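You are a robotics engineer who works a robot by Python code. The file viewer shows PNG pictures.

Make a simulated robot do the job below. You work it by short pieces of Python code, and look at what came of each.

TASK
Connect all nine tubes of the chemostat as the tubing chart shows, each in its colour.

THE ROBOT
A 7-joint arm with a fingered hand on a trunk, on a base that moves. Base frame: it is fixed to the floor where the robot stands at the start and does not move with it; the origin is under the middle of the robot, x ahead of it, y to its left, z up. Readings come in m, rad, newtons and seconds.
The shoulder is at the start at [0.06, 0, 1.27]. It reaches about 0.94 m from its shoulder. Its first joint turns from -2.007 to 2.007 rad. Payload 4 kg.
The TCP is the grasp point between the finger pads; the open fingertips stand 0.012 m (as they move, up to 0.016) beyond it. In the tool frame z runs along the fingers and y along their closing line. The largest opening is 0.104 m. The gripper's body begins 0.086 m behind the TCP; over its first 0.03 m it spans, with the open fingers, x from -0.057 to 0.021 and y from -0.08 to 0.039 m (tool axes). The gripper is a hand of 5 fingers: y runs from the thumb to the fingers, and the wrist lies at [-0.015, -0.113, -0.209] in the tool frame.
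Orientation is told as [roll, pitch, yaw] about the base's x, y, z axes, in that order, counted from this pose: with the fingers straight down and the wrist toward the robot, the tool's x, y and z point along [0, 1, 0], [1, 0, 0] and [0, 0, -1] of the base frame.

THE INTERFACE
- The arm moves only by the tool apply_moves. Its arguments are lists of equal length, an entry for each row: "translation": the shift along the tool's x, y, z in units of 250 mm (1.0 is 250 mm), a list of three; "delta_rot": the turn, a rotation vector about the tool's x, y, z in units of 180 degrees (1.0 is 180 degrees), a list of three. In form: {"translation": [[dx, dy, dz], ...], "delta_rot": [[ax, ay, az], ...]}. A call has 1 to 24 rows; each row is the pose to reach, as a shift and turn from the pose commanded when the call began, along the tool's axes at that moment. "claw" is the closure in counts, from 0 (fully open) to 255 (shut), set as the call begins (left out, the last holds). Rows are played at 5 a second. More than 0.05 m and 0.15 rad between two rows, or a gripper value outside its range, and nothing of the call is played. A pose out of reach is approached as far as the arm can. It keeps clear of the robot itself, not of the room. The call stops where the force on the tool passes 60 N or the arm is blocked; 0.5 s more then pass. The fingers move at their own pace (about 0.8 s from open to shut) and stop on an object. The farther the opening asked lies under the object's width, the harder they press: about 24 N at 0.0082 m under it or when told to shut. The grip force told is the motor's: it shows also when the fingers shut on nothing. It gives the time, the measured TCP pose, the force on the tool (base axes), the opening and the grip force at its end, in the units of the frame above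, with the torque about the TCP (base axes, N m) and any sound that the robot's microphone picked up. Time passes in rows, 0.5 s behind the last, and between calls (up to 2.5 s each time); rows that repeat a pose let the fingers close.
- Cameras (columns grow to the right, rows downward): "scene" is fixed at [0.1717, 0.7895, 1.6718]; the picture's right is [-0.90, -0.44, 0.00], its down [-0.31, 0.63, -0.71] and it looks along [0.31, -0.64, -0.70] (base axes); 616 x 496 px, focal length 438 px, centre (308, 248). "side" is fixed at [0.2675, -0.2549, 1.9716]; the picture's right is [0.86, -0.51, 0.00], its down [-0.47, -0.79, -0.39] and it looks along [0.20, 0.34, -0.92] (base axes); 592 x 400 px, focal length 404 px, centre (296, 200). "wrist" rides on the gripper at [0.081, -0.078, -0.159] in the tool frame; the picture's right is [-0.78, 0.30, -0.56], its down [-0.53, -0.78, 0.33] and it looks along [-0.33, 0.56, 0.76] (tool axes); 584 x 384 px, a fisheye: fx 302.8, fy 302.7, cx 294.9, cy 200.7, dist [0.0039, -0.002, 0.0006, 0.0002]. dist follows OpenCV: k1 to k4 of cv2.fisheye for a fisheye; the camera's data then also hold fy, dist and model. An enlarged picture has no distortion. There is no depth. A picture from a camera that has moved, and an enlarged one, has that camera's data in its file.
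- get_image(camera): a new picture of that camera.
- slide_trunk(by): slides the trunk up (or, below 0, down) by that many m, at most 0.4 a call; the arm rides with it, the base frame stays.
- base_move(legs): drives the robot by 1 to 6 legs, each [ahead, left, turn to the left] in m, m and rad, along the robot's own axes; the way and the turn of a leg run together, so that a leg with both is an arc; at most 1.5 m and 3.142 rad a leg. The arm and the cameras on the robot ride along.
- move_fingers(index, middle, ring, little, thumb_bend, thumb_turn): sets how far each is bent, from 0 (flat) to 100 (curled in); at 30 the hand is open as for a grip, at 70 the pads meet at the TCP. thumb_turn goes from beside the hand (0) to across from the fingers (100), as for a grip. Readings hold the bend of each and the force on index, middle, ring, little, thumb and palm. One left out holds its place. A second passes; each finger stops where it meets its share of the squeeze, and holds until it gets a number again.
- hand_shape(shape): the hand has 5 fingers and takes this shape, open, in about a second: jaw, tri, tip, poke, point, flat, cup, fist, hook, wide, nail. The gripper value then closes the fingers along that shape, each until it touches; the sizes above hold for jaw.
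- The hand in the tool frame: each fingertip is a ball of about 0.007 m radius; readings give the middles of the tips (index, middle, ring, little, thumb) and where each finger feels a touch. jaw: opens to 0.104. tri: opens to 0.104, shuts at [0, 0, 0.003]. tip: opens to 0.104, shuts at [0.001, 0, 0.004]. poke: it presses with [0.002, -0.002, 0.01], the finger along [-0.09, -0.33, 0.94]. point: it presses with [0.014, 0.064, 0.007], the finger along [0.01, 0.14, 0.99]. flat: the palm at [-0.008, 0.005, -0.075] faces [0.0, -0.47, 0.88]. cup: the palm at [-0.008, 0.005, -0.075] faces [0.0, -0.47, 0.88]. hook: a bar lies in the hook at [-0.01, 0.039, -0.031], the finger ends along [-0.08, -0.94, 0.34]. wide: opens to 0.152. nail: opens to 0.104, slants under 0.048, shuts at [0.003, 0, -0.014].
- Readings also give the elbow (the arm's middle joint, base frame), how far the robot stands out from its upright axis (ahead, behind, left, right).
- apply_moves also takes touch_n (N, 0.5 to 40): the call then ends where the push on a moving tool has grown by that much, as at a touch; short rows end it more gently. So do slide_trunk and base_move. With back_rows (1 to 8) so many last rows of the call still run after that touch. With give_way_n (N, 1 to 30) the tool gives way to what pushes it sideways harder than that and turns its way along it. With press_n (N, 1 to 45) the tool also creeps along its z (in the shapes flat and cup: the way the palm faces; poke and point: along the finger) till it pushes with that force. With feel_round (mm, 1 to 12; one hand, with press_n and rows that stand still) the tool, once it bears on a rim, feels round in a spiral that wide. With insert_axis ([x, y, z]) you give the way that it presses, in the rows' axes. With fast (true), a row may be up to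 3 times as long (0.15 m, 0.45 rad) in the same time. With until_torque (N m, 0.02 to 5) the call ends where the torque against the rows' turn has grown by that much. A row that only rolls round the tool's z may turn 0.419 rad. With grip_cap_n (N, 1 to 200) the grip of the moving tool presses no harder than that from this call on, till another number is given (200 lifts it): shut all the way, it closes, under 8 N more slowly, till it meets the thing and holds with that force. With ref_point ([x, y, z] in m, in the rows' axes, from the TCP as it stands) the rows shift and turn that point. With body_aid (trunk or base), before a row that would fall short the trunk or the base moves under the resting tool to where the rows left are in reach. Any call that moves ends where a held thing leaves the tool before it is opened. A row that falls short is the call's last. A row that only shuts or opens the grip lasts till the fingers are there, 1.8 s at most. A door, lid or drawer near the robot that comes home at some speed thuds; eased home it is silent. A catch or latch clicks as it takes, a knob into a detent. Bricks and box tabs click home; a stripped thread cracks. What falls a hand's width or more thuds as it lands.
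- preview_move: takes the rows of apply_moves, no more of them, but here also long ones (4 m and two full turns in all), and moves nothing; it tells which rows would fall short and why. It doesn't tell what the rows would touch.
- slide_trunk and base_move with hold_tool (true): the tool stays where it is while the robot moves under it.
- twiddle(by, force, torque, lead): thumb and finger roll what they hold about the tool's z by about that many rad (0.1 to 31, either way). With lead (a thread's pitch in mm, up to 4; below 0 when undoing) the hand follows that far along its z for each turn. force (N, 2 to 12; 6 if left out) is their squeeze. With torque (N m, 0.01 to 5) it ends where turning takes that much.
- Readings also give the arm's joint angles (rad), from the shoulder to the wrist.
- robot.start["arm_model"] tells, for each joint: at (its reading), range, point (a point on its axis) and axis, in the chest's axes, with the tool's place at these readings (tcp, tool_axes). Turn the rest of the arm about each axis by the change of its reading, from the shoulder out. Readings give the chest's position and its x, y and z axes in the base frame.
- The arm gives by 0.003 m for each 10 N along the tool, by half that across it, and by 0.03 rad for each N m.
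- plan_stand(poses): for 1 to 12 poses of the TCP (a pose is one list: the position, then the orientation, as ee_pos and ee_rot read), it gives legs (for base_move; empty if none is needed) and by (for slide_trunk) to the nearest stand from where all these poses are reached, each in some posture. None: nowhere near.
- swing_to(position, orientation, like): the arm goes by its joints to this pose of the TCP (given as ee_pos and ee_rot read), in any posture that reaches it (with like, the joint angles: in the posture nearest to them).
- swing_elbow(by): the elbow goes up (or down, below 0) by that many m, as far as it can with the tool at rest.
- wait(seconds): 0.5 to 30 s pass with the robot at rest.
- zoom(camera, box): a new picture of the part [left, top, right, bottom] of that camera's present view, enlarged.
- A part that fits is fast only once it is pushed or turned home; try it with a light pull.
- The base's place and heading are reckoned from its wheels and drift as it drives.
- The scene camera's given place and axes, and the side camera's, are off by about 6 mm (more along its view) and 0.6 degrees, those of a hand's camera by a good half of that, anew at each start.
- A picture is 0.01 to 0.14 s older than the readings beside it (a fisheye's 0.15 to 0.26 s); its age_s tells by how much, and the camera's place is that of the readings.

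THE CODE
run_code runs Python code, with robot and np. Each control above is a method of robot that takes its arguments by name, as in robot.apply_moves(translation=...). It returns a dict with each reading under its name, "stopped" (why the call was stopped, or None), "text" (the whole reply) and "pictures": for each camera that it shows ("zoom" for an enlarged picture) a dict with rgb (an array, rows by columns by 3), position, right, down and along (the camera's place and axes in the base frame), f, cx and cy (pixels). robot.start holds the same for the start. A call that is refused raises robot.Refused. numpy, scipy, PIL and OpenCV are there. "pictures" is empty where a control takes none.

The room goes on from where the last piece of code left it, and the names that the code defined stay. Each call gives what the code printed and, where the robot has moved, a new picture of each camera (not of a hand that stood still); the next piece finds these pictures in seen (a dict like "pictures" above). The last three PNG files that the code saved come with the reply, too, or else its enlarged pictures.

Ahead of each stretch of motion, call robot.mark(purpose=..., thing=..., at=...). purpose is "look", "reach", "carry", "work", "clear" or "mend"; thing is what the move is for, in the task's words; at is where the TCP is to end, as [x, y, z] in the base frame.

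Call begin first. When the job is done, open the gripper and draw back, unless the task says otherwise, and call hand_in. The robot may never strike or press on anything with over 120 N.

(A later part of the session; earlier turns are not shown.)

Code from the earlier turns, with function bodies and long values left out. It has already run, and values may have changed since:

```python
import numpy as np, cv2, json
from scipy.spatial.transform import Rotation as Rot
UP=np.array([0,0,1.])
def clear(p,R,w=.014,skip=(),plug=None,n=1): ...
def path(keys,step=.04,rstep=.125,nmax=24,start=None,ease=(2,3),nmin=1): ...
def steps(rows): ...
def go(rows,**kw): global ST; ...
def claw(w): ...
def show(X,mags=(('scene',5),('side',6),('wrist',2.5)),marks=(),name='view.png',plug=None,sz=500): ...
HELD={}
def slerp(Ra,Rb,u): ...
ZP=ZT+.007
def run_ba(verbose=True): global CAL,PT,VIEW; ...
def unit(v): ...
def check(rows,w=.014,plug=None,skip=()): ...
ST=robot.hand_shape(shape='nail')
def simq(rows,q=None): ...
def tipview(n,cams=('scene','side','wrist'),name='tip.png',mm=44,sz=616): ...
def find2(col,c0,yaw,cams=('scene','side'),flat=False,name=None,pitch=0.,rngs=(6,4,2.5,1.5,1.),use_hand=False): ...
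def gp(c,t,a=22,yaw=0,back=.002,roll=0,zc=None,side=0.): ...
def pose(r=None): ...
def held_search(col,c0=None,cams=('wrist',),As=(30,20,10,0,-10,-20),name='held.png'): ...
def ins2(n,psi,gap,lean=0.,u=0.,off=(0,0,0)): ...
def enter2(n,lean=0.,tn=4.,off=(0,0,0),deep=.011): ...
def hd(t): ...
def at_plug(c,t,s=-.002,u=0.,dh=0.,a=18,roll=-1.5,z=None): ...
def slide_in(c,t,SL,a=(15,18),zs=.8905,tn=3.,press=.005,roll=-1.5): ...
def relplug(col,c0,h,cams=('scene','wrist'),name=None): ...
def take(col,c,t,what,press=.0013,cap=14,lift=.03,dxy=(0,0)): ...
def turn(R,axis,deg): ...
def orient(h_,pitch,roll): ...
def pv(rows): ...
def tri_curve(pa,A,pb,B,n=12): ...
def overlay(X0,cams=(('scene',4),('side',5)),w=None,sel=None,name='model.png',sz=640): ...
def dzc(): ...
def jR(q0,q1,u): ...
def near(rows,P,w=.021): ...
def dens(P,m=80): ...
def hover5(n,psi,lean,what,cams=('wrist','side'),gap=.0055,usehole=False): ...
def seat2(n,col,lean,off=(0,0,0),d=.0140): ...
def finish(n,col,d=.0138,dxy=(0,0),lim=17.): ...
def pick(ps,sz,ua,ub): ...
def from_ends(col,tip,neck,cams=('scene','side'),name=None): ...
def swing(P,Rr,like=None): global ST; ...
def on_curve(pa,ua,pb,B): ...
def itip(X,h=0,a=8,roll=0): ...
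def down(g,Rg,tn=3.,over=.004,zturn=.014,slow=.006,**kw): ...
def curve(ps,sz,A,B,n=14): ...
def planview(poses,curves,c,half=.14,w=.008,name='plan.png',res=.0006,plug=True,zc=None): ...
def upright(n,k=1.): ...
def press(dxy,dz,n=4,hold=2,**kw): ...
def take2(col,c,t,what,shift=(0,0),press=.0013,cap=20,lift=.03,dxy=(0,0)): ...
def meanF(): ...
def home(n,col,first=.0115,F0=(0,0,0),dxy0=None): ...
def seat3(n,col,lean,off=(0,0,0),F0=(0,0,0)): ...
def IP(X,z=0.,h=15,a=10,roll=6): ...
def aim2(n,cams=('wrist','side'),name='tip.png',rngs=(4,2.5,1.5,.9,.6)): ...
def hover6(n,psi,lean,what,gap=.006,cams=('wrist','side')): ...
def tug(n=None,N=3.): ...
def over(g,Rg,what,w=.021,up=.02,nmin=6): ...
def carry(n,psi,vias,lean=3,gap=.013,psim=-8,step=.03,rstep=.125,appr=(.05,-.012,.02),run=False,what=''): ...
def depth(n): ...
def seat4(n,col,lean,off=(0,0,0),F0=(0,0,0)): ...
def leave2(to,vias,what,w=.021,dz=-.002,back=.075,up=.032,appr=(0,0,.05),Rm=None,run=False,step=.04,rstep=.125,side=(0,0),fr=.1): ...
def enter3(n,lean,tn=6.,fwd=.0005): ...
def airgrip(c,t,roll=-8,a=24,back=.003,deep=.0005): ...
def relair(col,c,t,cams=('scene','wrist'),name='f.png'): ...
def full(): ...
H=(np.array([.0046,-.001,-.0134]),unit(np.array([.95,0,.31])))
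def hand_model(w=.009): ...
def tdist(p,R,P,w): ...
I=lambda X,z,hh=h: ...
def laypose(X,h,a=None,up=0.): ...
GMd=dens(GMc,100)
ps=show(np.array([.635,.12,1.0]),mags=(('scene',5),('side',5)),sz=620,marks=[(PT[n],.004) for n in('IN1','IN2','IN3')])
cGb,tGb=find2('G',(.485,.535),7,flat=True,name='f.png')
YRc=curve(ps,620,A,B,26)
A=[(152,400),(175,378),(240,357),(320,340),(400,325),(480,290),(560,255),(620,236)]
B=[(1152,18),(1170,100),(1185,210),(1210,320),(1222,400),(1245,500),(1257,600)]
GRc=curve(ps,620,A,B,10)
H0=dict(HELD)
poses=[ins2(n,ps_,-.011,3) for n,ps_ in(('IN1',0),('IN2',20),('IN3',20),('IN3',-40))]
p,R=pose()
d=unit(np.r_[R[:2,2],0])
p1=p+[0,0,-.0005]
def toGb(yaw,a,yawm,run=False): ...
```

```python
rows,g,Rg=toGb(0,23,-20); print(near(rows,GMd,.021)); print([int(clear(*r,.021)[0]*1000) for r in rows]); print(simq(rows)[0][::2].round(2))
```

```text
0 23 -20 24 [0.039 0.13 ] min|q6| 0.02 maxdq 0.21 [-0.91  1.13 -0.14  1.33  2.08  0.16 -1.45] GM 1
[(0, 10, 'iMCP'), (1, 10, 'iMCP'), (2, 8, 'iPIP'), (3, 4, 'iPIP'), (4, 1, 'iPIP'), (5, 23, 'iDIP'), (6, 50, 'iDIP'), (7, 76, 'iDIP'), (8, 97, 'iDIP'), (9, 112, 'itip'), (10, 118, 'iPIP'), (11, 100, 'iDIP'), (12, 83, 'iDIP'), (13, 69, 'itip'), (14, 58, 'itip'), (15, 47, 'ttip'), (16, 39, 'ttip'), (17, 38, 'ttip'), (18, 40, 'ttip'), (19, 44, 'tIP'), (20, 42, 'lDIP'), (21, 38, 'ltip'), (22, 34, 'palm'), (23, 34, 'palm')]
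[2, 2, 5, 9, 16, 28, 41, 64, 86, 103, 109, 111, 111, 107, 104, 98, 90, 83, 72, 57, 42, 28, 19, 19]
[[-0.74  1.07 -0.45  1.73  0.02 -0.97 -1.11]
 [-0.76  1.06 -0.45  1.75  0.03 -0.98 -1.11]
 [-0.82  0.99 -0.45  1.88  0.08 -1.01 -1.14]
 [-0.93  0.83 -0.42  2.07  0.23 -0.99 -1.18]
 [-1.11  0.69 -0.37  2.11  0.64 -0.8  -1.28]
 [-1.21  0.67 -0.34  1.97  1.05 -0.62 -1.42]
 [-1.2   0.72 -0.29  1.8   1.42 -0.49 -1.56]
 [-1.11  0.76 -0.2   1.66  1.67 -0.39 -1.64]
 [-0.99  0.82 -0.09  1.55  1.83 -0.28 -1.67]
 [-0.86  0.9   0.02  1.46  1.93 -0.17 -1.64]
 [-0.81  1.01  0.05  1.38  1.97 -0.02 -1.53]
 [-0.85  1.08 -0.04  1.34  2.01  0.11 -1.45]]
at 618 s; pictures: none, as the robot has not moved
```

```python
g,Rg=gp(cGb,tGb,a=23,yaw=0,back=.0035,roll=-1); hov=g+[0,0,.02]
Rm=slerp(Rot.from_rotvec([0,0,np.radians(-20)]).as_matrix()@R,Rg,.3)
keys=[(p1-d*.03+[0,-.006,.007],R),(p1+[-.11,-.012,.038],slerp(R,Rm,.05)),(np.array([.49,.27,1.035]),slerp(R,Rm,.55)),(np.array([.475,.40,1.0]),slerp(Rm,Rg,.2)),(hov+[0,-.005,.045],slerp(Rm,Rg,.9)),(hov,Rg)]
rows=[(p1,R),(p1,R)]+path(keys,step=.04,rstep=.135,start=(p1,R),ease=(4,3),nmax=21); rows+=[rows[-1]]
ok=check(rows[3:],w=.021); qs,e=simq(rows); print(np.abs(np.diff(qs,axis=0)).max(),[x[1] for x in near(rows,GMd,.021)],[tdist(*r,dens(GRc,60),.021)[0] for r in rows[:8]])
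if ok:
    robot.mark(purpose='reach',thing='free end of the green tube from ACETATE',at=g.tolist()); go(rows,claw=claw(.021))
    c,t=relplug('G',cGb,hd(tGb),cams=('scene','side','wrist'),name='f.png')
```

```text
rows 21 steps [0.039 0.133] least 0 (0.0097, 'pump', 'iDIP') end (0.019, 'table', 'ttip') forearm (0.098, 'pump') qend [-0.85  1.08 -0.05  1.34  2.01  0.11 -1.44] ik 0.0001
   ['every row is in reach']
0.22682848373553144 [10, 10, 9, 6, 6, 29, 56, 78, 99, 115, 121, 103, 85, 71, 59, 48, 39, 37, 39, 43, 42, 38, 34, 34] [11, 11, 17, 21, 32, 54, 90, 130]
t 624.5 stop None pos [0.4901, 0.5346, 0.8955] F [0.2, 0.1, 0.2] T [0.03, 0.04, 0.01] w 0.0212 grip 0.1 ff [0.0, 0.0, 0.0, 0.0, 0.0, 0.0]
  q [-0.853, 1.07, -0.049, 1.356, 2.11, 0.112, -1.536] elbow [0.2622, 0.228, 1.3431] trunk [-0.755, 0.235] tips [0.0023, 0.0182, -0.014] [0.002, -0.0177, -0.0157]
  > joints allow a turn about the tool's z of: [1.745, -1.92]
  > stops so far: 1
  off [-0.1681  1.9117  3.3867] [ 0.38 -0.17 -0.38]
plug [0.4893 0.5322 0.8879] yaw -26.1 pitch 1.2 inl 109 128
wrist says [-0.7  0.5 -0. ] heading -25.4 inl 61 72
pinch vs plug: along -3.3 lat 1.3 up 22.3  dh -0.3
at 625 s; pictures: scene, wrist, side, f.png
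```

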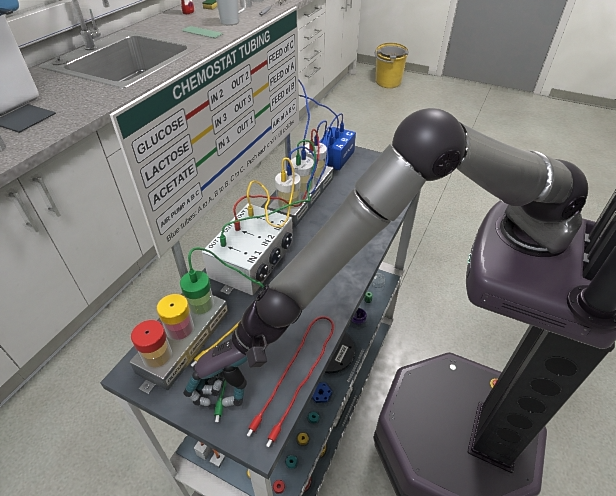

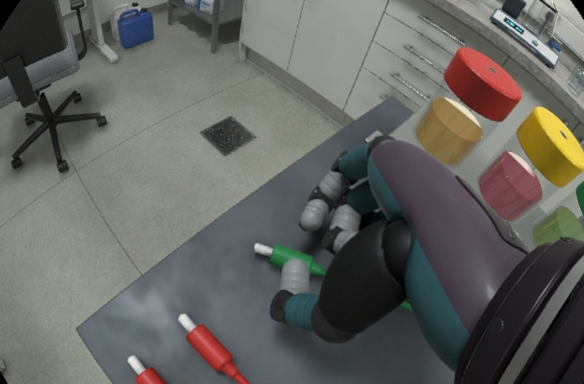

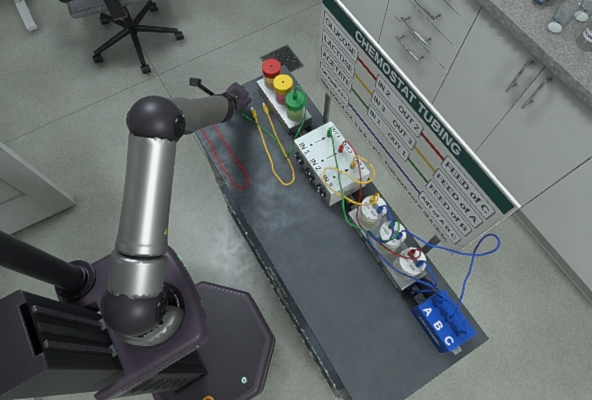

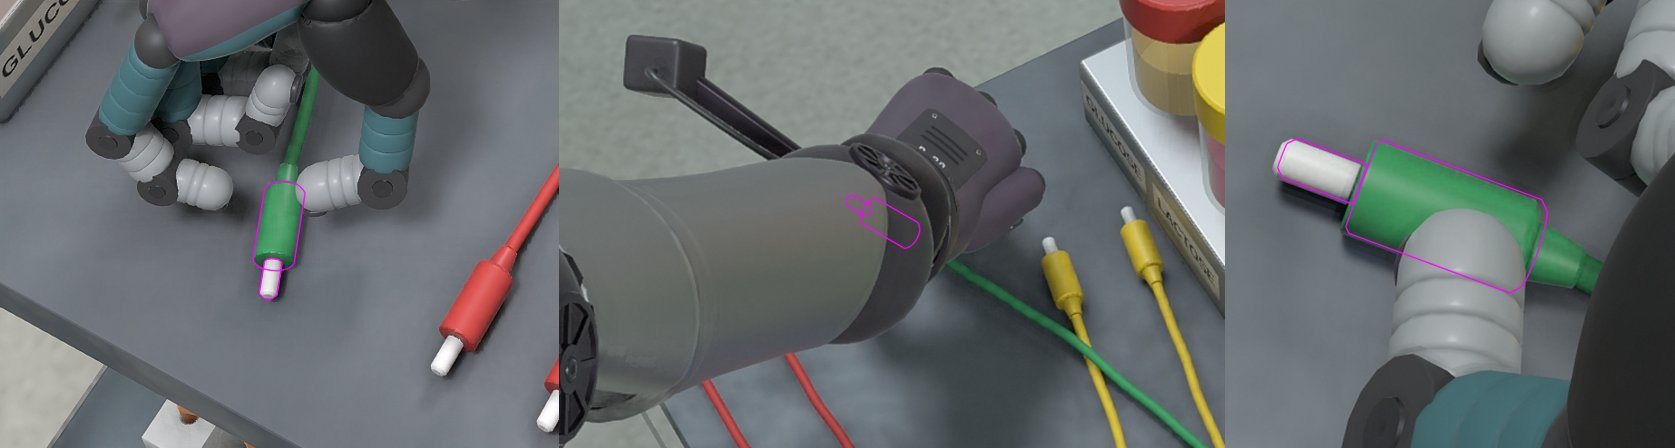

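```python
c[2]=ZP; t[2]=0; t=unit(t); cGb,tGb=c,t
g,Rg=gp(c,t,a=23,yaw=0,back=.0035,roll=-.3); print(simq([(g+[0,0,.01],Rg),(g,Rg)])[0].round(2))
robot.mark(purpose='reach',thing='free end of the green tube from ACETATE',at=g.tolist()); down(g,Rg)
print((pose()[0]-g)*1000); c,t=relair('G',cGb,tGb,cams=('scene','wrist'))
```

```text
[[-0.82  1.1   0.    1.33  2.05  0.08 -1.52]
 [-0.85  1.12 -0.05  1.32  2.07  0.11 -1.5 ]]
t 627.0 stop stopped in row 9: the force on the tool changed by as much as was asked; the commanded pose now lies on the row's line, as far along as the tool got pos [0.4909, 0.5335, 0.8734] F [0.5, 0.4, 1.9] T [-0.02, 0.04, 0.03] w 0.021 grip 0.1 ff [0.0, 0.0, 0.0, 0.0, 1.1, 0.1]
  q [-0.829, 1.117, -0.016, 1.323, 2.059, 0.096, -1.518] elbow [0.2727, 0.2328, 1.3277] trunk [-0.756, 0.234] tips [0.0023, 0.0182, -0.014] [0.0033, -0.0181, -0.0148]
  > touch: [-, -, -, -, [-0.0022, -0.0213, -0.0072]]
  > joints allow a turn about the tool's z of: [1.571, -1.92]
  > stops so far: 1
  > stopped in row 9: the force on the tool changed by as much as was asked; the commanded pose now lies on the row's line, as far along as the tool got
  off [ 1.3181 -0.0409  4.5906] [-0.07  0.19  0.31]
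[ 1.641  -0.1393  0.5512]
plug [0.4896 0.5319 0.8872] yaw -25.9 pitch 0.1 inl 123 139
plug in tool mm [ 2.7 -1.1  2.4] a,side (np.float64(22.9), np.float64(0.2))
at 627 s; pictures: scene, wrist, side, f.png
```

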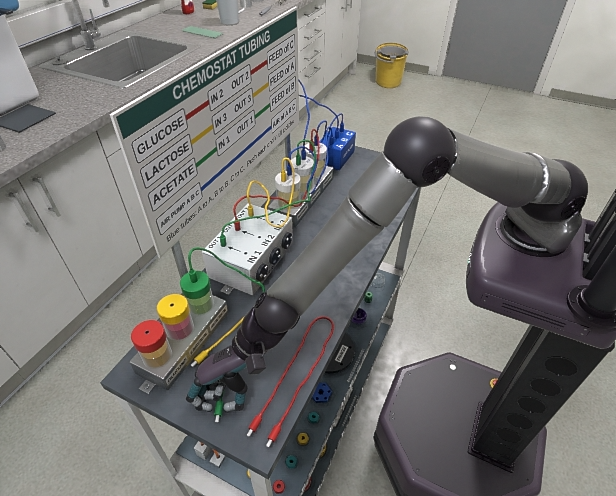

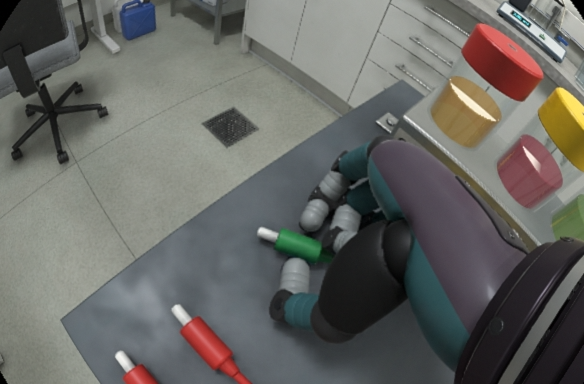

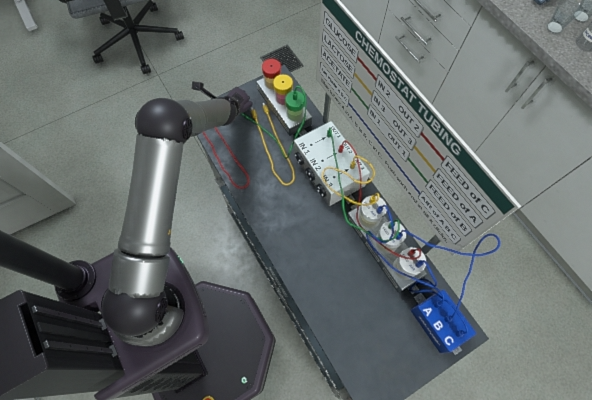

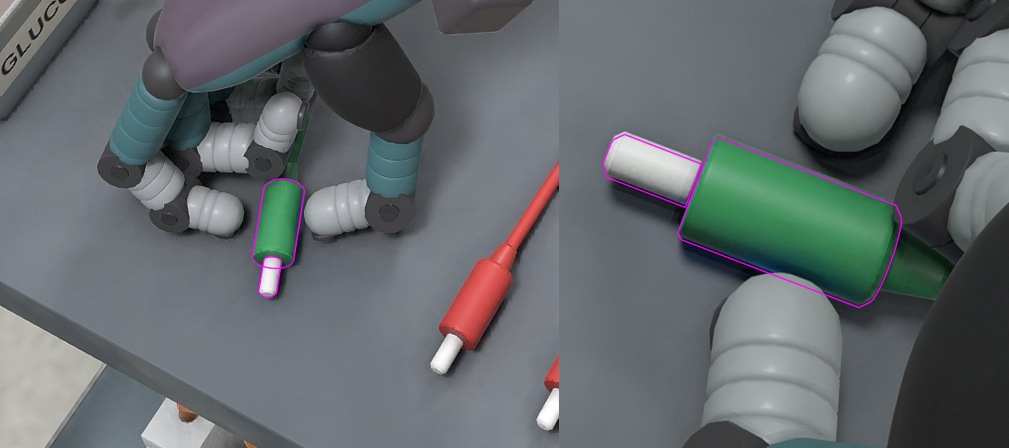

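```python
take2('G',cGb,tGb,'free end of the green tube from ACETATE',shift=(-.0008,-.0003),press=.0022,cap=20,lift=.03,dxy=(-.002,-.008))
```

```text
t 628.5 stop None pos [0.4894, 0.5314, 0.8726] F [-0.2, 0.6, 3.8] T [-0.03, -0.02, 0.02] w 0.0074 grip 20.1 ff [18.8, 0.0, 0.0, 0.0, 19.1, 0.0]
  q [-0.841, 1.117, -0.033, 1.328, 2.072, 0.108, -1.518] elbow [0.2721, 0.2345, 1.3301] trunk [-0.756, 0.234] tips [0.0046, 0.0093, -0.0139] [0.0027, -0.0124, -0.0158]
  > mean force: [-0.03, 0.47, 3.54]
  > touch: [[0.0027, 0.0057, -0.0142], -, -, -, [0.002, -0.0082, -0.0147]]
  > joints allow a turn about the tool's z of: [1.745, -1.92]
  > stops so far: 1
  off [-1.1692 -0.9326  1.5568] [0.01 0.01 0.06]
t 630.2 stop None pos [0.4892, 0.5261, 0.8991] F [-0.2, 0.3, 0.0] T [-0.01, -0.04, 0.01] w 0.0067 grip 9.0 ff [8.0, 0.0, 0.1, 0.0, 8.0, 0.0]
  q [-0.785, 1.042, 0.042, 1.382, 1.998, 0.063, -1.501] elbow [0.2755, 0.2153, 1.3516] trunk [-0.756, 0.234] tips [0.0034, 0.0097, -0.0132] [0.0029, -0.0133, -0.0152]
  > touch: [[0.0035, 0.005, -0.014], -, -, -, [0.0033, -0.0074, -0.0156]]
  > joints allow a turn about the tool's z of: [1.745, -2.094]
  > stops so far: 1
  off [ 1.0329  1.6013 -2.94  ] [-0.05  0.04 -0.2 ]
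held [  5.   -1.  -11.7] a,side (np.float64(24.0), np.float64(1.2)) pinch at -3.1 miss [ 0.7 -0.1 -1.6] inl 67 75 shift [[0.0, 0.0]] | world tip [0.4776 0.5474 0.913 ] tilt [-23.9  52. ]
at 630 s; pictures: scene, wrist, side, held.png
```

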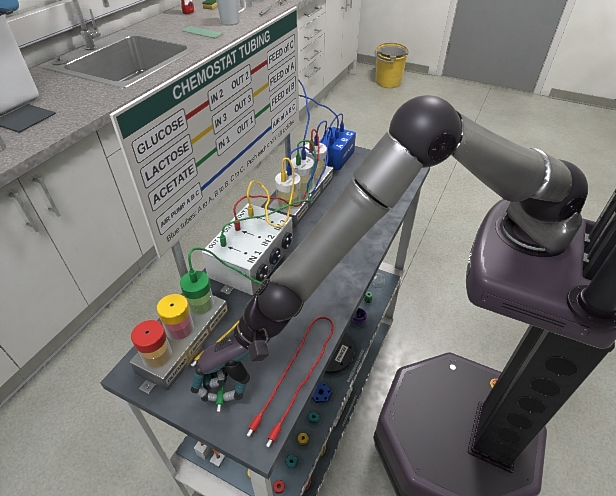

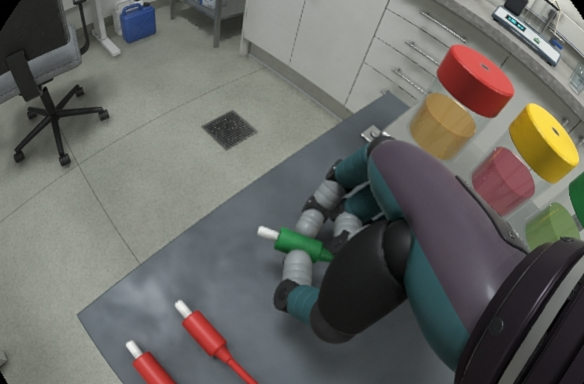

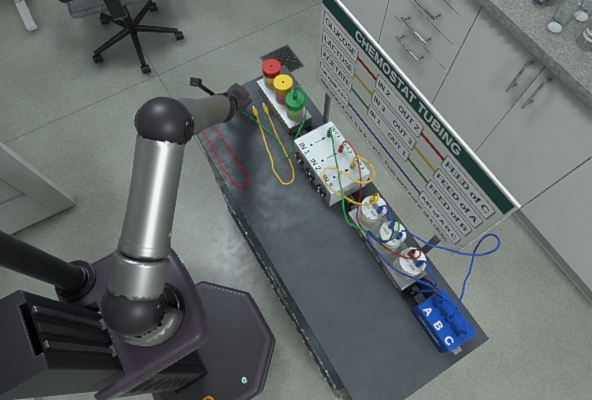

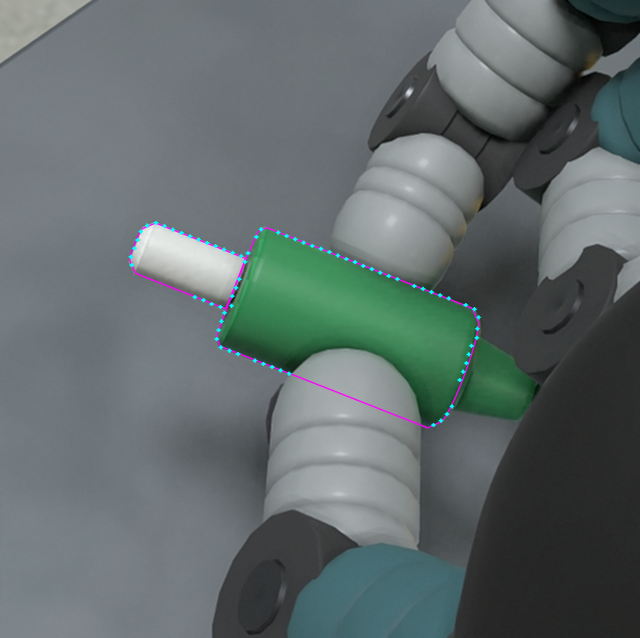

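```python
rows=carry('IN1',-3,[((.485,.505,.95),.25),((.48,.43,1.015),.75),((.495,.31,1.04),1.15)],lean=4,gap=.013,psim=-45,appr=(.06,-.005,.025),run=False)
qs,e=simq(rows); print(np.abs(np.diff(qs,axis=0)).max(axis=1).round(2)); print(np.array([r[0] for r in rows]).round(3)); print([tdist(*r,np.r_[dens(YRc,80),dens(GRc,40)],.008)[0] for r in rows])
```

```text
rows 22 steps [0.03  0.124] least 20 (0.013, 'pump', 'ptip') end (0.013, 'pump', 'ptip') forearm (0.14, 'pump') qend [-0.26  0.76  0.07  1.9  -0.48 -0.71 -1.09] ik 0.0001
   ['every row is in reach']
[[-0.76  1.04  0.09  1.37  1.94 -0.   -1.5 ]
 [-0.74  0.93  0.25  1.41  1.86 -0.36 -1.71]
 [-0.83  0.85  0.23  1.46  1.8  -0.63 -1.88]
 [-0.92  0.77  0.15  1.58  1.65 -0.8  -1.96]
 [-0.94  0.66  0.03  1.87  1.29 -0.81 -1.85]
 [-0.68  0.59 -0.02  2.1   0.38 -0.73 -1.42]
 [-0.31  0.71  0.05  1.97 -0.38 -0.72 -1.13]
 [-0.26  0.76  0.07  1.9  -0.48 -0.71 -1.09]]
[30, 40, 54, 66, 76, 85, 94, 101, 109, 110, 112, 112, 107, 100, 81, 66, 47, 28, 20, 15, 13, 13]
[0.11 0.14 0.11 0.1  0.09 0.08 0.07 0.06 0.07 0.09 0.11 0.16 0.24 0.32 0.34 0.35 0.27 0.14 0.07 0.03 0.  ]
[[0.489 0.523 0.906]
 [0.488 0.518 0.917]
 [0.486 0.51  0.932]
 [0.485 0.5   0.946]
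 [0.484 0.49  0.959]
 [0.483 0.479 0.972]
 [0.482 0.467 0.983]
 [0.482 0.453 0.994]
 [0.482 0.436 1.004]
 [0.483 0.415 1.014]
 [0.485 0.388 1.023]
 [0.489 0.359 1.03 ]
 [0.496 0.331 1.034]
 [0.507 0.303 1.037]
 [0.521 0.28  1.037]
 [0.537 0.263 1.035]
 [0.559 0.247 1.03 ]
 [0.586 0.236 1.022]
 [0.606 0.231 1.015]
 [0.62  0.23  1.01 ]
 [0.627 0.229 1.008]
 [0.627 0.229 1.008]]
[258, 261, 265, 267, 270, 268, 267, 265, 261, 255, 245, 227, 206, 183, 161, 133, 102, 72, 56, 43, 36, 36]
at 630 s; pictures: scene, wrist, side
```

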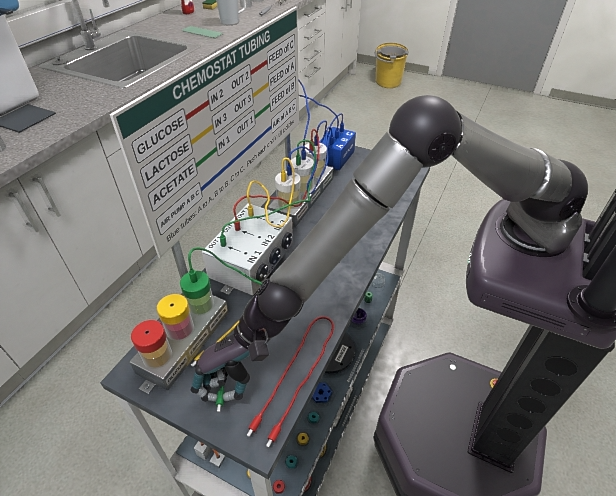

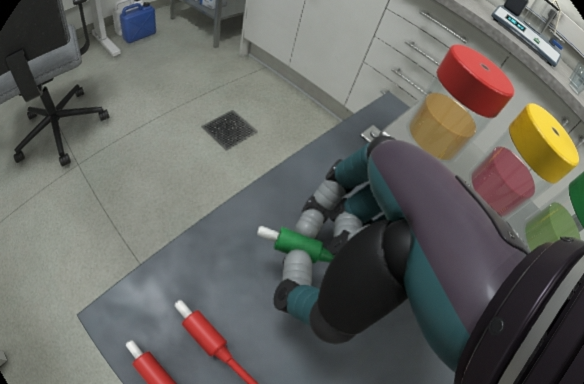

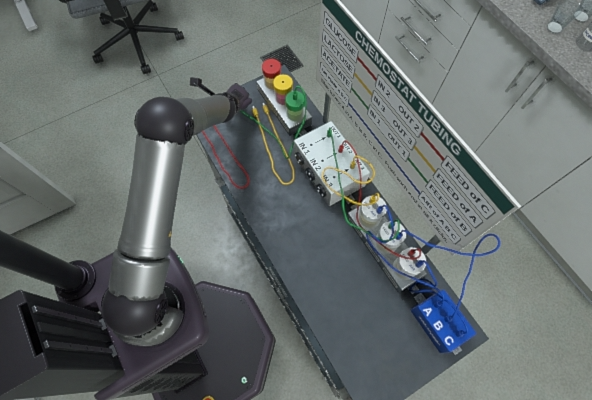

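```python
p,R=pose(); pl=(HELD['c'],HELD['t']); hF,RF=ins2('IN1',-3,.013,4); Rm=ins2('IN1',-45,.013,7)[1]
keys=[(np.array([.485,.505,.95]),slerp(R,Rm,.25)),(np.array([.48,.43,1.015]),slerp(R,Rm,.75)),(np.array([.492,.34,1.04]),slerp(Rm,RF,.1)),(np.array([.515,.285,1.04]),slerp(Rm,RF,.45))]
rows=path(keys,step=.03,rstep=.125,ease=(2,2))
if check(rows,w=.008,plug=pl):
    robot.mark(purpose='carry',thing='green tube end from ACETATE to IN 1',at=hF.tolist()); go(rows)
    if ST['width']>.004: held_search('G',name='held.png',As=(30,22,14,6,-2))
    ps=show(np.array([.60,.27,1.10]),mags=(('scene',2.4),('side',2.8)),sz=600)
```

```text
rows 16 steps [0.03  0.124] least 0 (0.0307, 'table', 'pbody') end (0.089, 'pump', 'ptip') forearm (0.149, 'ACE') qend [-0.82  0.59 -0.02  2.06  0.75 -0.75 -1.6 ] ik 0.0001
   ['every row is in reach']
t 634.0 stop None pos [0.5128, 0.2859, 1.0416] F [0.7, 0.2, 0.3] T [0.0, 0.01, -0.01] w 0.0068 grip 9.2 ff [8.0, 0.1, 0.1, 0.0, 7.9, 0.0]
  q [-0.902, 0.579, -0.106, 2.068, 0.756, -0.721, -1.573] elbow [0.1811, 0.1516, 1.4685] trunk [-0.756, 0.234] tips [0.0034, 0.0097, -0.0132] [0.0029, -0.0133, -0.0152]
  > touch: [[0.0022, 0.0046, -0.0138], -, -, -, [0.0029, -0.0081, -0.015]]
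  > joints allow a turn about the tool's z of: [5.411, -0.524]
  > stops so far: 1
  off [-2.0757  0.7129  2.0113] [-0.21 -0.04 -0.02]
held [  6.4  -1.7 -12.7] a,side (np.float64(10.4), np.float64(-1.8)) pinch at -3.9 miss [ 0.2  0.2 -1.2] inl 60 67 shift [[-0.0, 0.0]] | world tip [0.4914 0.2932 1.0193] tilt [-18.3   5.5]
at 639 s; pictures: scene, wrist, side, held.png, view.png
```

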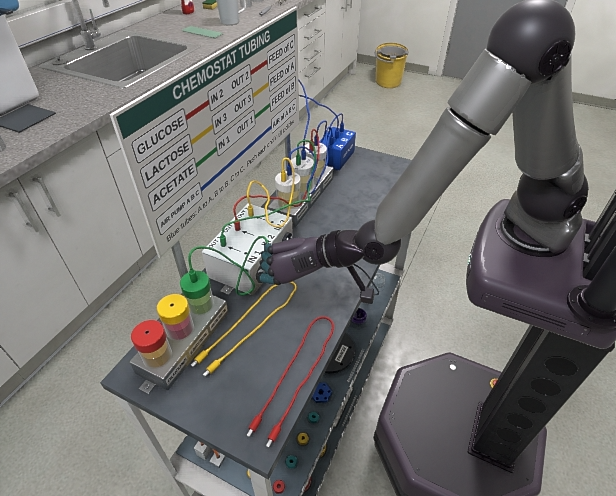

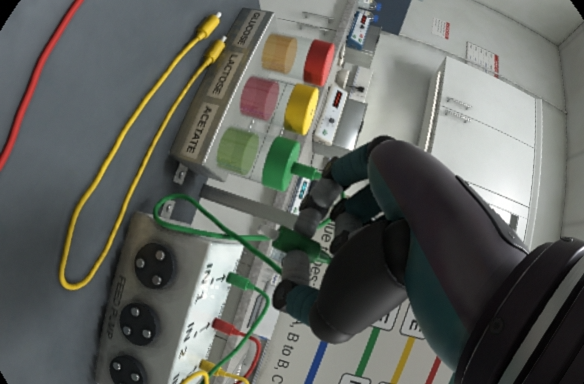

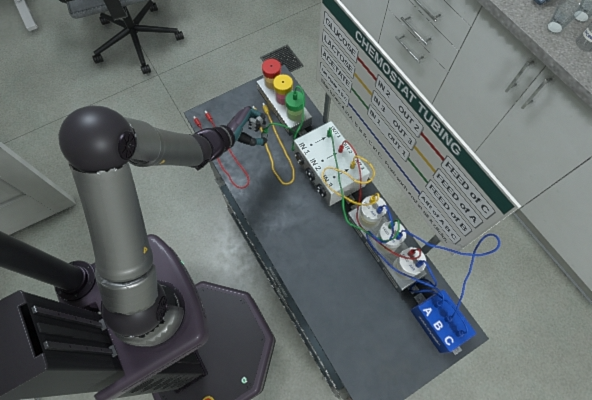

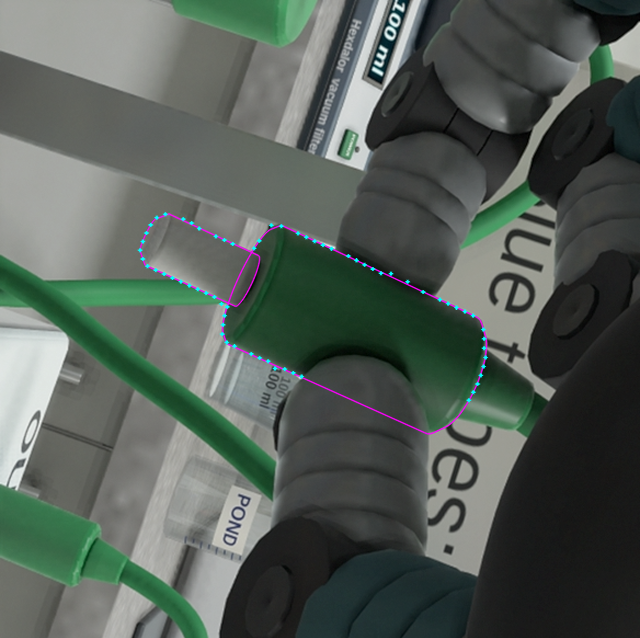

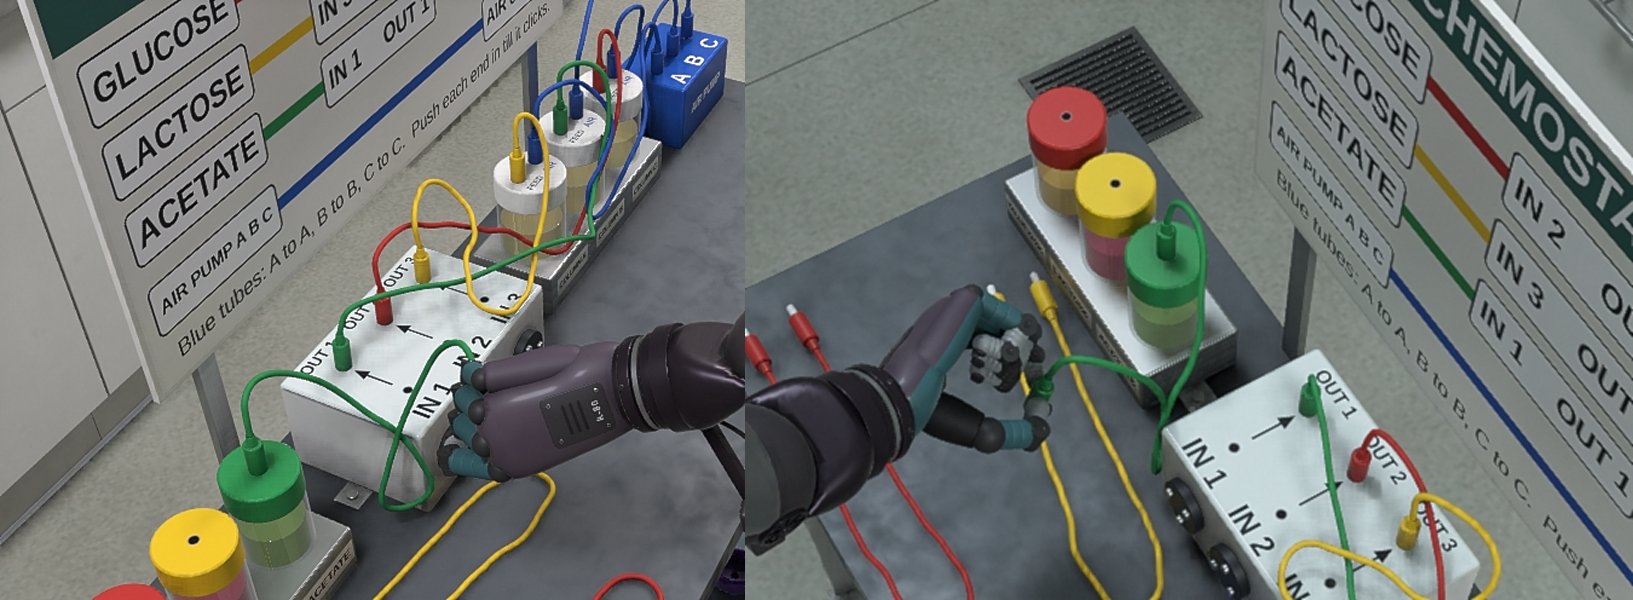

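```python
p,R=pose(); pl=(HELD['c'],HELD['t']); hF,RF=ins2('IN1',0,.009,7)
keys=[(np.array([.545,.232,1.04]),slerp(R,RF,.55)),(hF+[-.03,-.006,.022],slerp(R,RF,.95)),(hF,RF)]
rows=path(keys,step=.022,rstep=.09,ease=(2,3)); rows+=[rows[-1]]
ok=check(rows,w=.008,plug=pl); qs,e=simq(rows); print(np.abs(np.diff(qs,axis=0)).max().round(2),qs[::3].round(2))
if ok:
    robot.mark(purpose='carry',thing='green tube end from ACETATE to IN 1',at=hF.tolist()); go(rows)
    if ST['width']>.004: aim2('IN1')
    ps=show(np.array([.62,.26,1.0]),mags=(('scene',4),('side',4.5)),sz=560)
```

```text
rows 11 steps [0.02  0.084] least 9 (0.009, 'pump', 'ptip') end (0.009, 'pump', 'ptip') forearm (0.12, 'pump') qend [-0.41  0.86 -0.13  1.92 -0.41 -1.04 -1.12] ik 0.0
   ['every row is in reach']
0.23 [[-0.87  0.58 -0.1   2.08  0.67 -0.73 -1.53]
 [-0.62  0.62 -0.1   2.16  0.06 -0.89 -1.27]
 [-0.44  0.77 -0.12  2.02 -0.35 -1.03 -1.14]
 [-0.41  0.86 -0.13  1.92 -0.41 -1.04 -1.12]]
t 643.8 stop None pos [0.6298, 0.2282, 1.0056] F [0.2, 0.1, 0.4] T [0.02, -0.02, -0.01] w 0.0071 grip 8.8 ff [8.7, 0.1, 0.1, 0.0, 8.7, 0.1]
  q [-0.408, 0.857, -0.133, 1.925, -0.414, -1.051, -1.119] elbow [0.3056, 0.1051, 1.4043] trunk [-0.756, 0.234] tips [0.004, 0.0085, -0.0145] [0.0029, -0.0133, -0.0152]
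  > touch: [[0.0036, 0.0044, -0.0139], -, -, -, [0.0028, -0.0079, -0.0158]]
  > joints allow a turn about the tool's z of: [5.061, -5.934]
  > stops so far: 1
  off [ 0.0935 -2.3739 -1.0125] [-0.06 -0.2   0.02]
held [  5.4  -1.4 -12.2] a,side (np.float64(8.0), np.float64(1.2)) pinch at -2.9 miss [ 0.3 -0.1 -2.1] inl 51 60 shift [[-0.0, 0.0]] | world tip [0.6123 0.2283 0.9798] tilt [-9.1  3. ]
all views: moved [-0.2  0.8 -0.1] points [58, 27] inl 73 85 shift [[-0.2, 0.7], [-0.1, 0.1]]
a,side (np.float64(7.5), np.float64(0.8)) tip to port mm [ 0.9 -0.  -8.8] tilt [-9.6  2.6]
at 645 s; pictures: scene, wrist, side, tip.png, view.png
```

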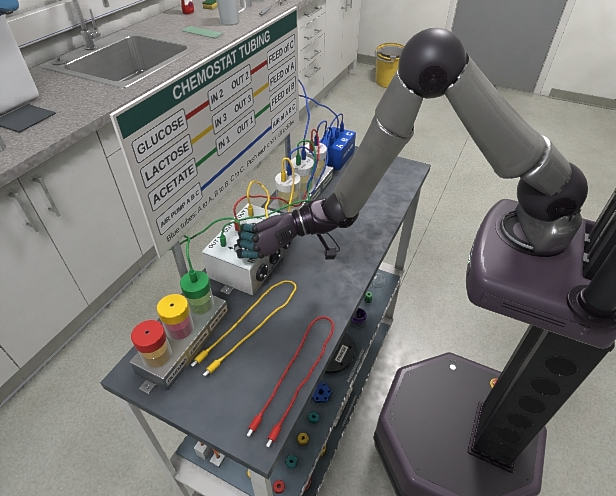

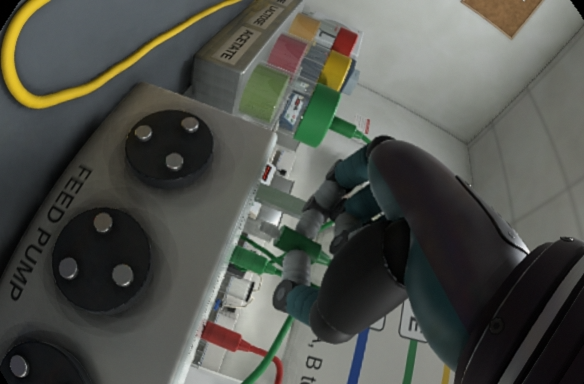

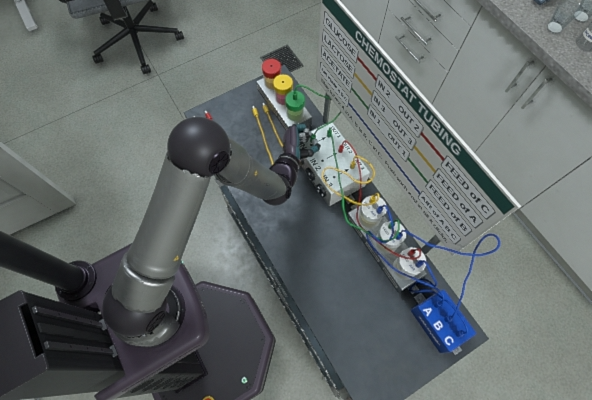

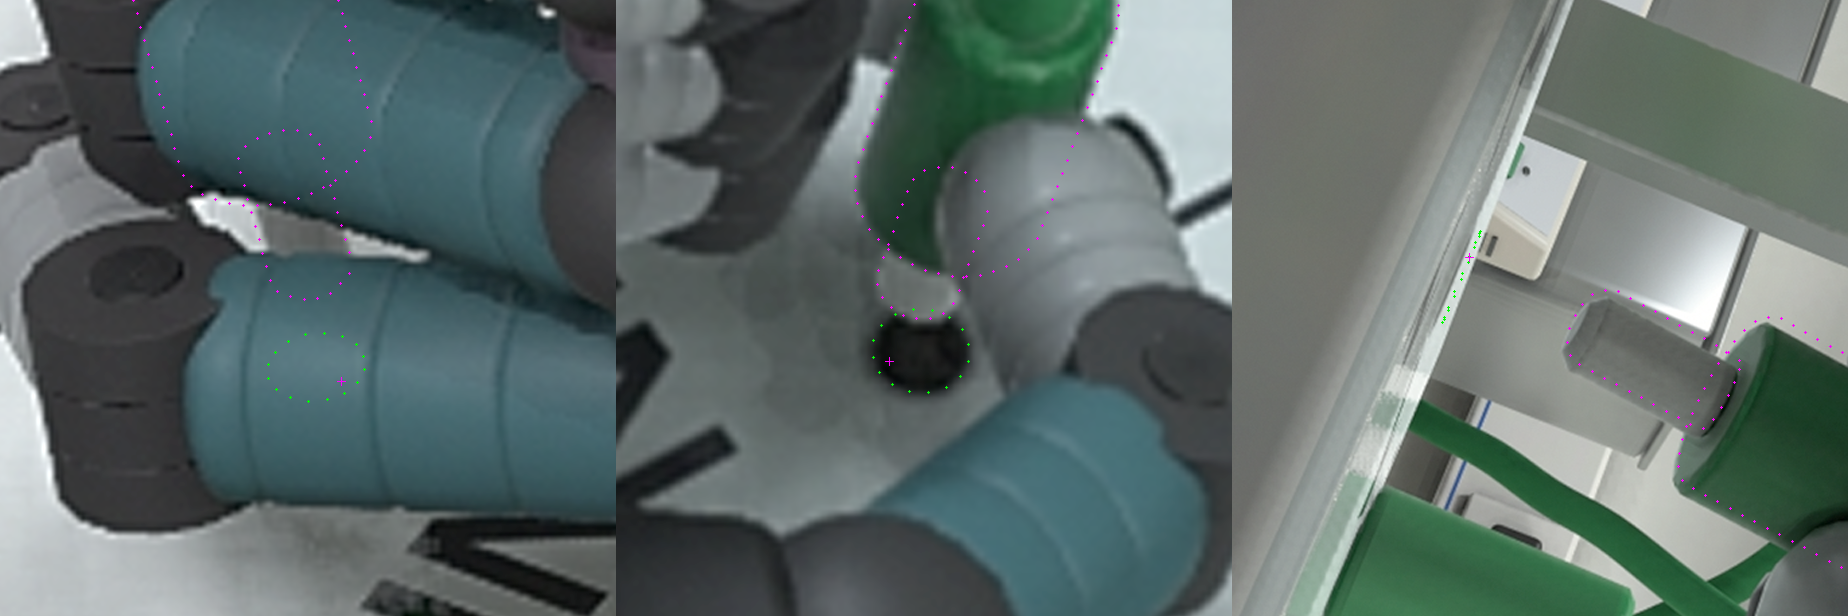

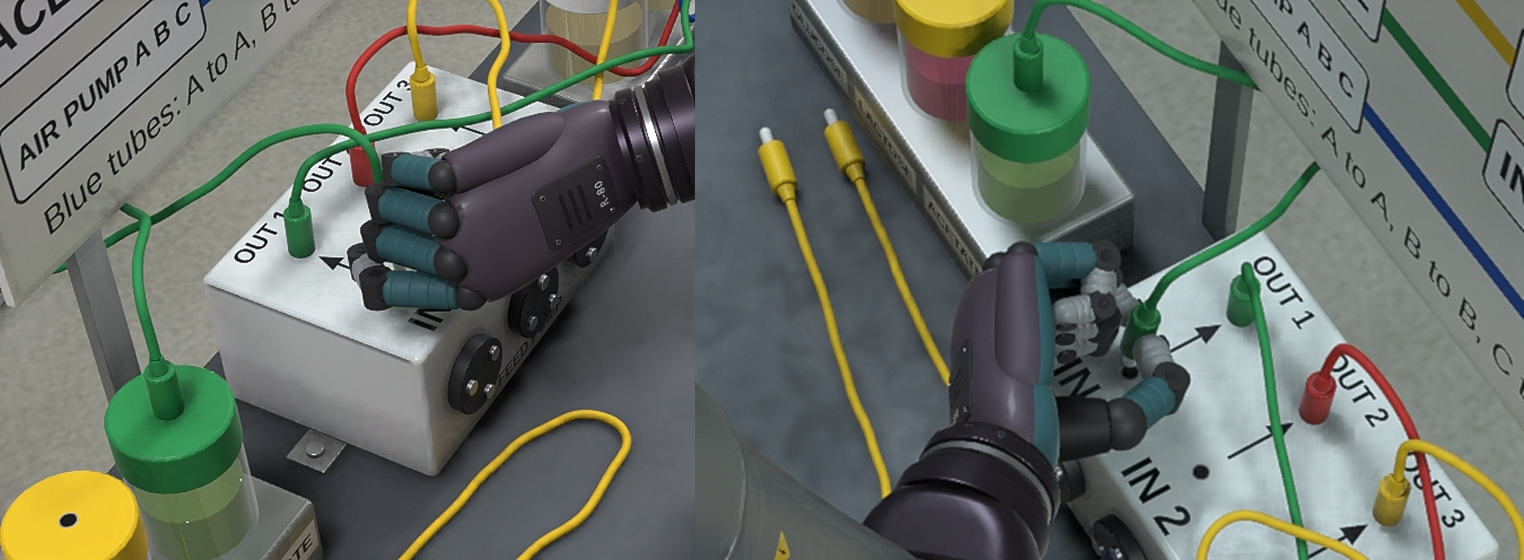

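```python
def seat5(n,col,lean,off=(0,0,0)):
    dep=enter2(n,lean,tn=4.5,off=off)
    if ST['width']<.004: return False
    if dep<.0045 or np.linalg.norm(ST['contact_force'][:2])>3.2: tipview(n); return False
    p,R=pose(); HELD.update(t=R.T@-UP)
    return home(n,col,first=float(np.clip(.0205-dep,.007,.0155)))
print(clear(*ins2('IN1',0,-.013,7,1),.008,n=3))
print(seat5('IN1','G',7))
```

```text
[(0.0071, 'pump', 'iDIP'), (0.0294, 'rollers', 'tIP'), (0.0431, 'table', 'cam')]
t 647.3 stop stopped in row 9: the force on the tool changed by as much as was asked; the commanded pose now lies on the row's line, as far along as the tool got pos [0.6256, 0.2312, 0.9901] F [-0.2, 1.3, -0.4] T [0.01, 0.01, 0.02] w 0.0071 grip 20.5 ff [17.4, 0.1, 0.1, 0.1, 16.8, 0.0]
  q [-0.436, 0.909, -0.145, 1.922, -0.361, -1.1, -1.203] elbow [0.3106, 0.1139, 1.3885] trunk [-0.755, 0.235] tips [0.004, 0.0085, -0.0145] [0.0032, -0.0117, -0.0156]
  > touch: [[0.0036, 0.0057, -0.0142], -, -, -, [0.0029, -0.0072, -0.0147]]
  > joints allow a turn about the tool's z of: [5.236, -5.934]
  > stops so far: 1
  > stopped in row 9: the force on the tool changed by as much as was asked; the commanded pose now lies on the row's line, as far along as the tool got
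  off [0.1104 1.0655 3.3858] [ 0.03  0.19 -0.01]
depth mm 7.5
t 648.9 stop None pos [0.6267, 0.232, 0.9821] F [0.8, -0.9, 10.7] T [-0.02, 0.17, 0.01] w 0.0074 grip 22.0 ff [18.3, 0.0, 0.0, 0.0, 20.1, 0.0]
  q [-0.436, 0.939, -0.141, 1.909, -0.354, -1.117, -1.208] elbow [0.3141, 0.1198, 1.3826] trunk [-0.755, 0.235] tips [0.004, 0.0085, -0.0145] [0.0013, -0.0119, -0.0155]
  > mean force: [0.64, -0.48, 10.69]
  > touch: [[0.0039, 0.0057, -0.0143], -, -, -, [0.0016, -0.0071, -0.0154]]
  > joints allow a turn about the tool's z of: [5.236, -5.411]
  > heard: snap
  > stops so far: 1
  off [0.4247 0.143  4.2702] [ 0.24 -0.11  0.01]
  sank 8.7 ['heard: snap']
t 650.3 stop None pos [0.6253, 0.2299, 0.9832] F [-0.2, -1.3, -3.1] T [0.0, -0.08, 0.04] w 0.0069 grip 20.7 ff [12.7, 0.1, 0.1, 0.0, 14.3, 0.1]
  q [-0.436, 0.925, -0.145, 1.918, -0.358, -1.112, -1.208] elbow [0.3154, 0.1168, 1.388] trunk [-0.755, 0.235] tips [0.004, 0.0085, -0.0145] [0.0046, -0.0136, -0.016]
  > touch: [[0.0034, 0.0055, -0.0134], -, -, -, [0.0047, -0.0086, -0.0151]]
  > joints allow a turn about the tool's z of: [5.236, -5.76]
  > stops so far: 1
  off [-0.2804 -1.3532 -6.0837] [-0.27  0.07 -0.04]
pull N -3.1
snapped True {'PC': 'B', 'AC': 'B', 'FC': 'R', 'ACE': 'G', 'AB': 'B', 'PB': 'B', 'OUT2': 'R', 'FB': 'G', 'AA': 'B', 'FA': 'Y', 'OUT3': 'Y', 'PA': 'B', 'OUT1': 'G', 'IN1': 'G'}
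True
at 650 s; pictures: scene, wrist, side, tip.png
```

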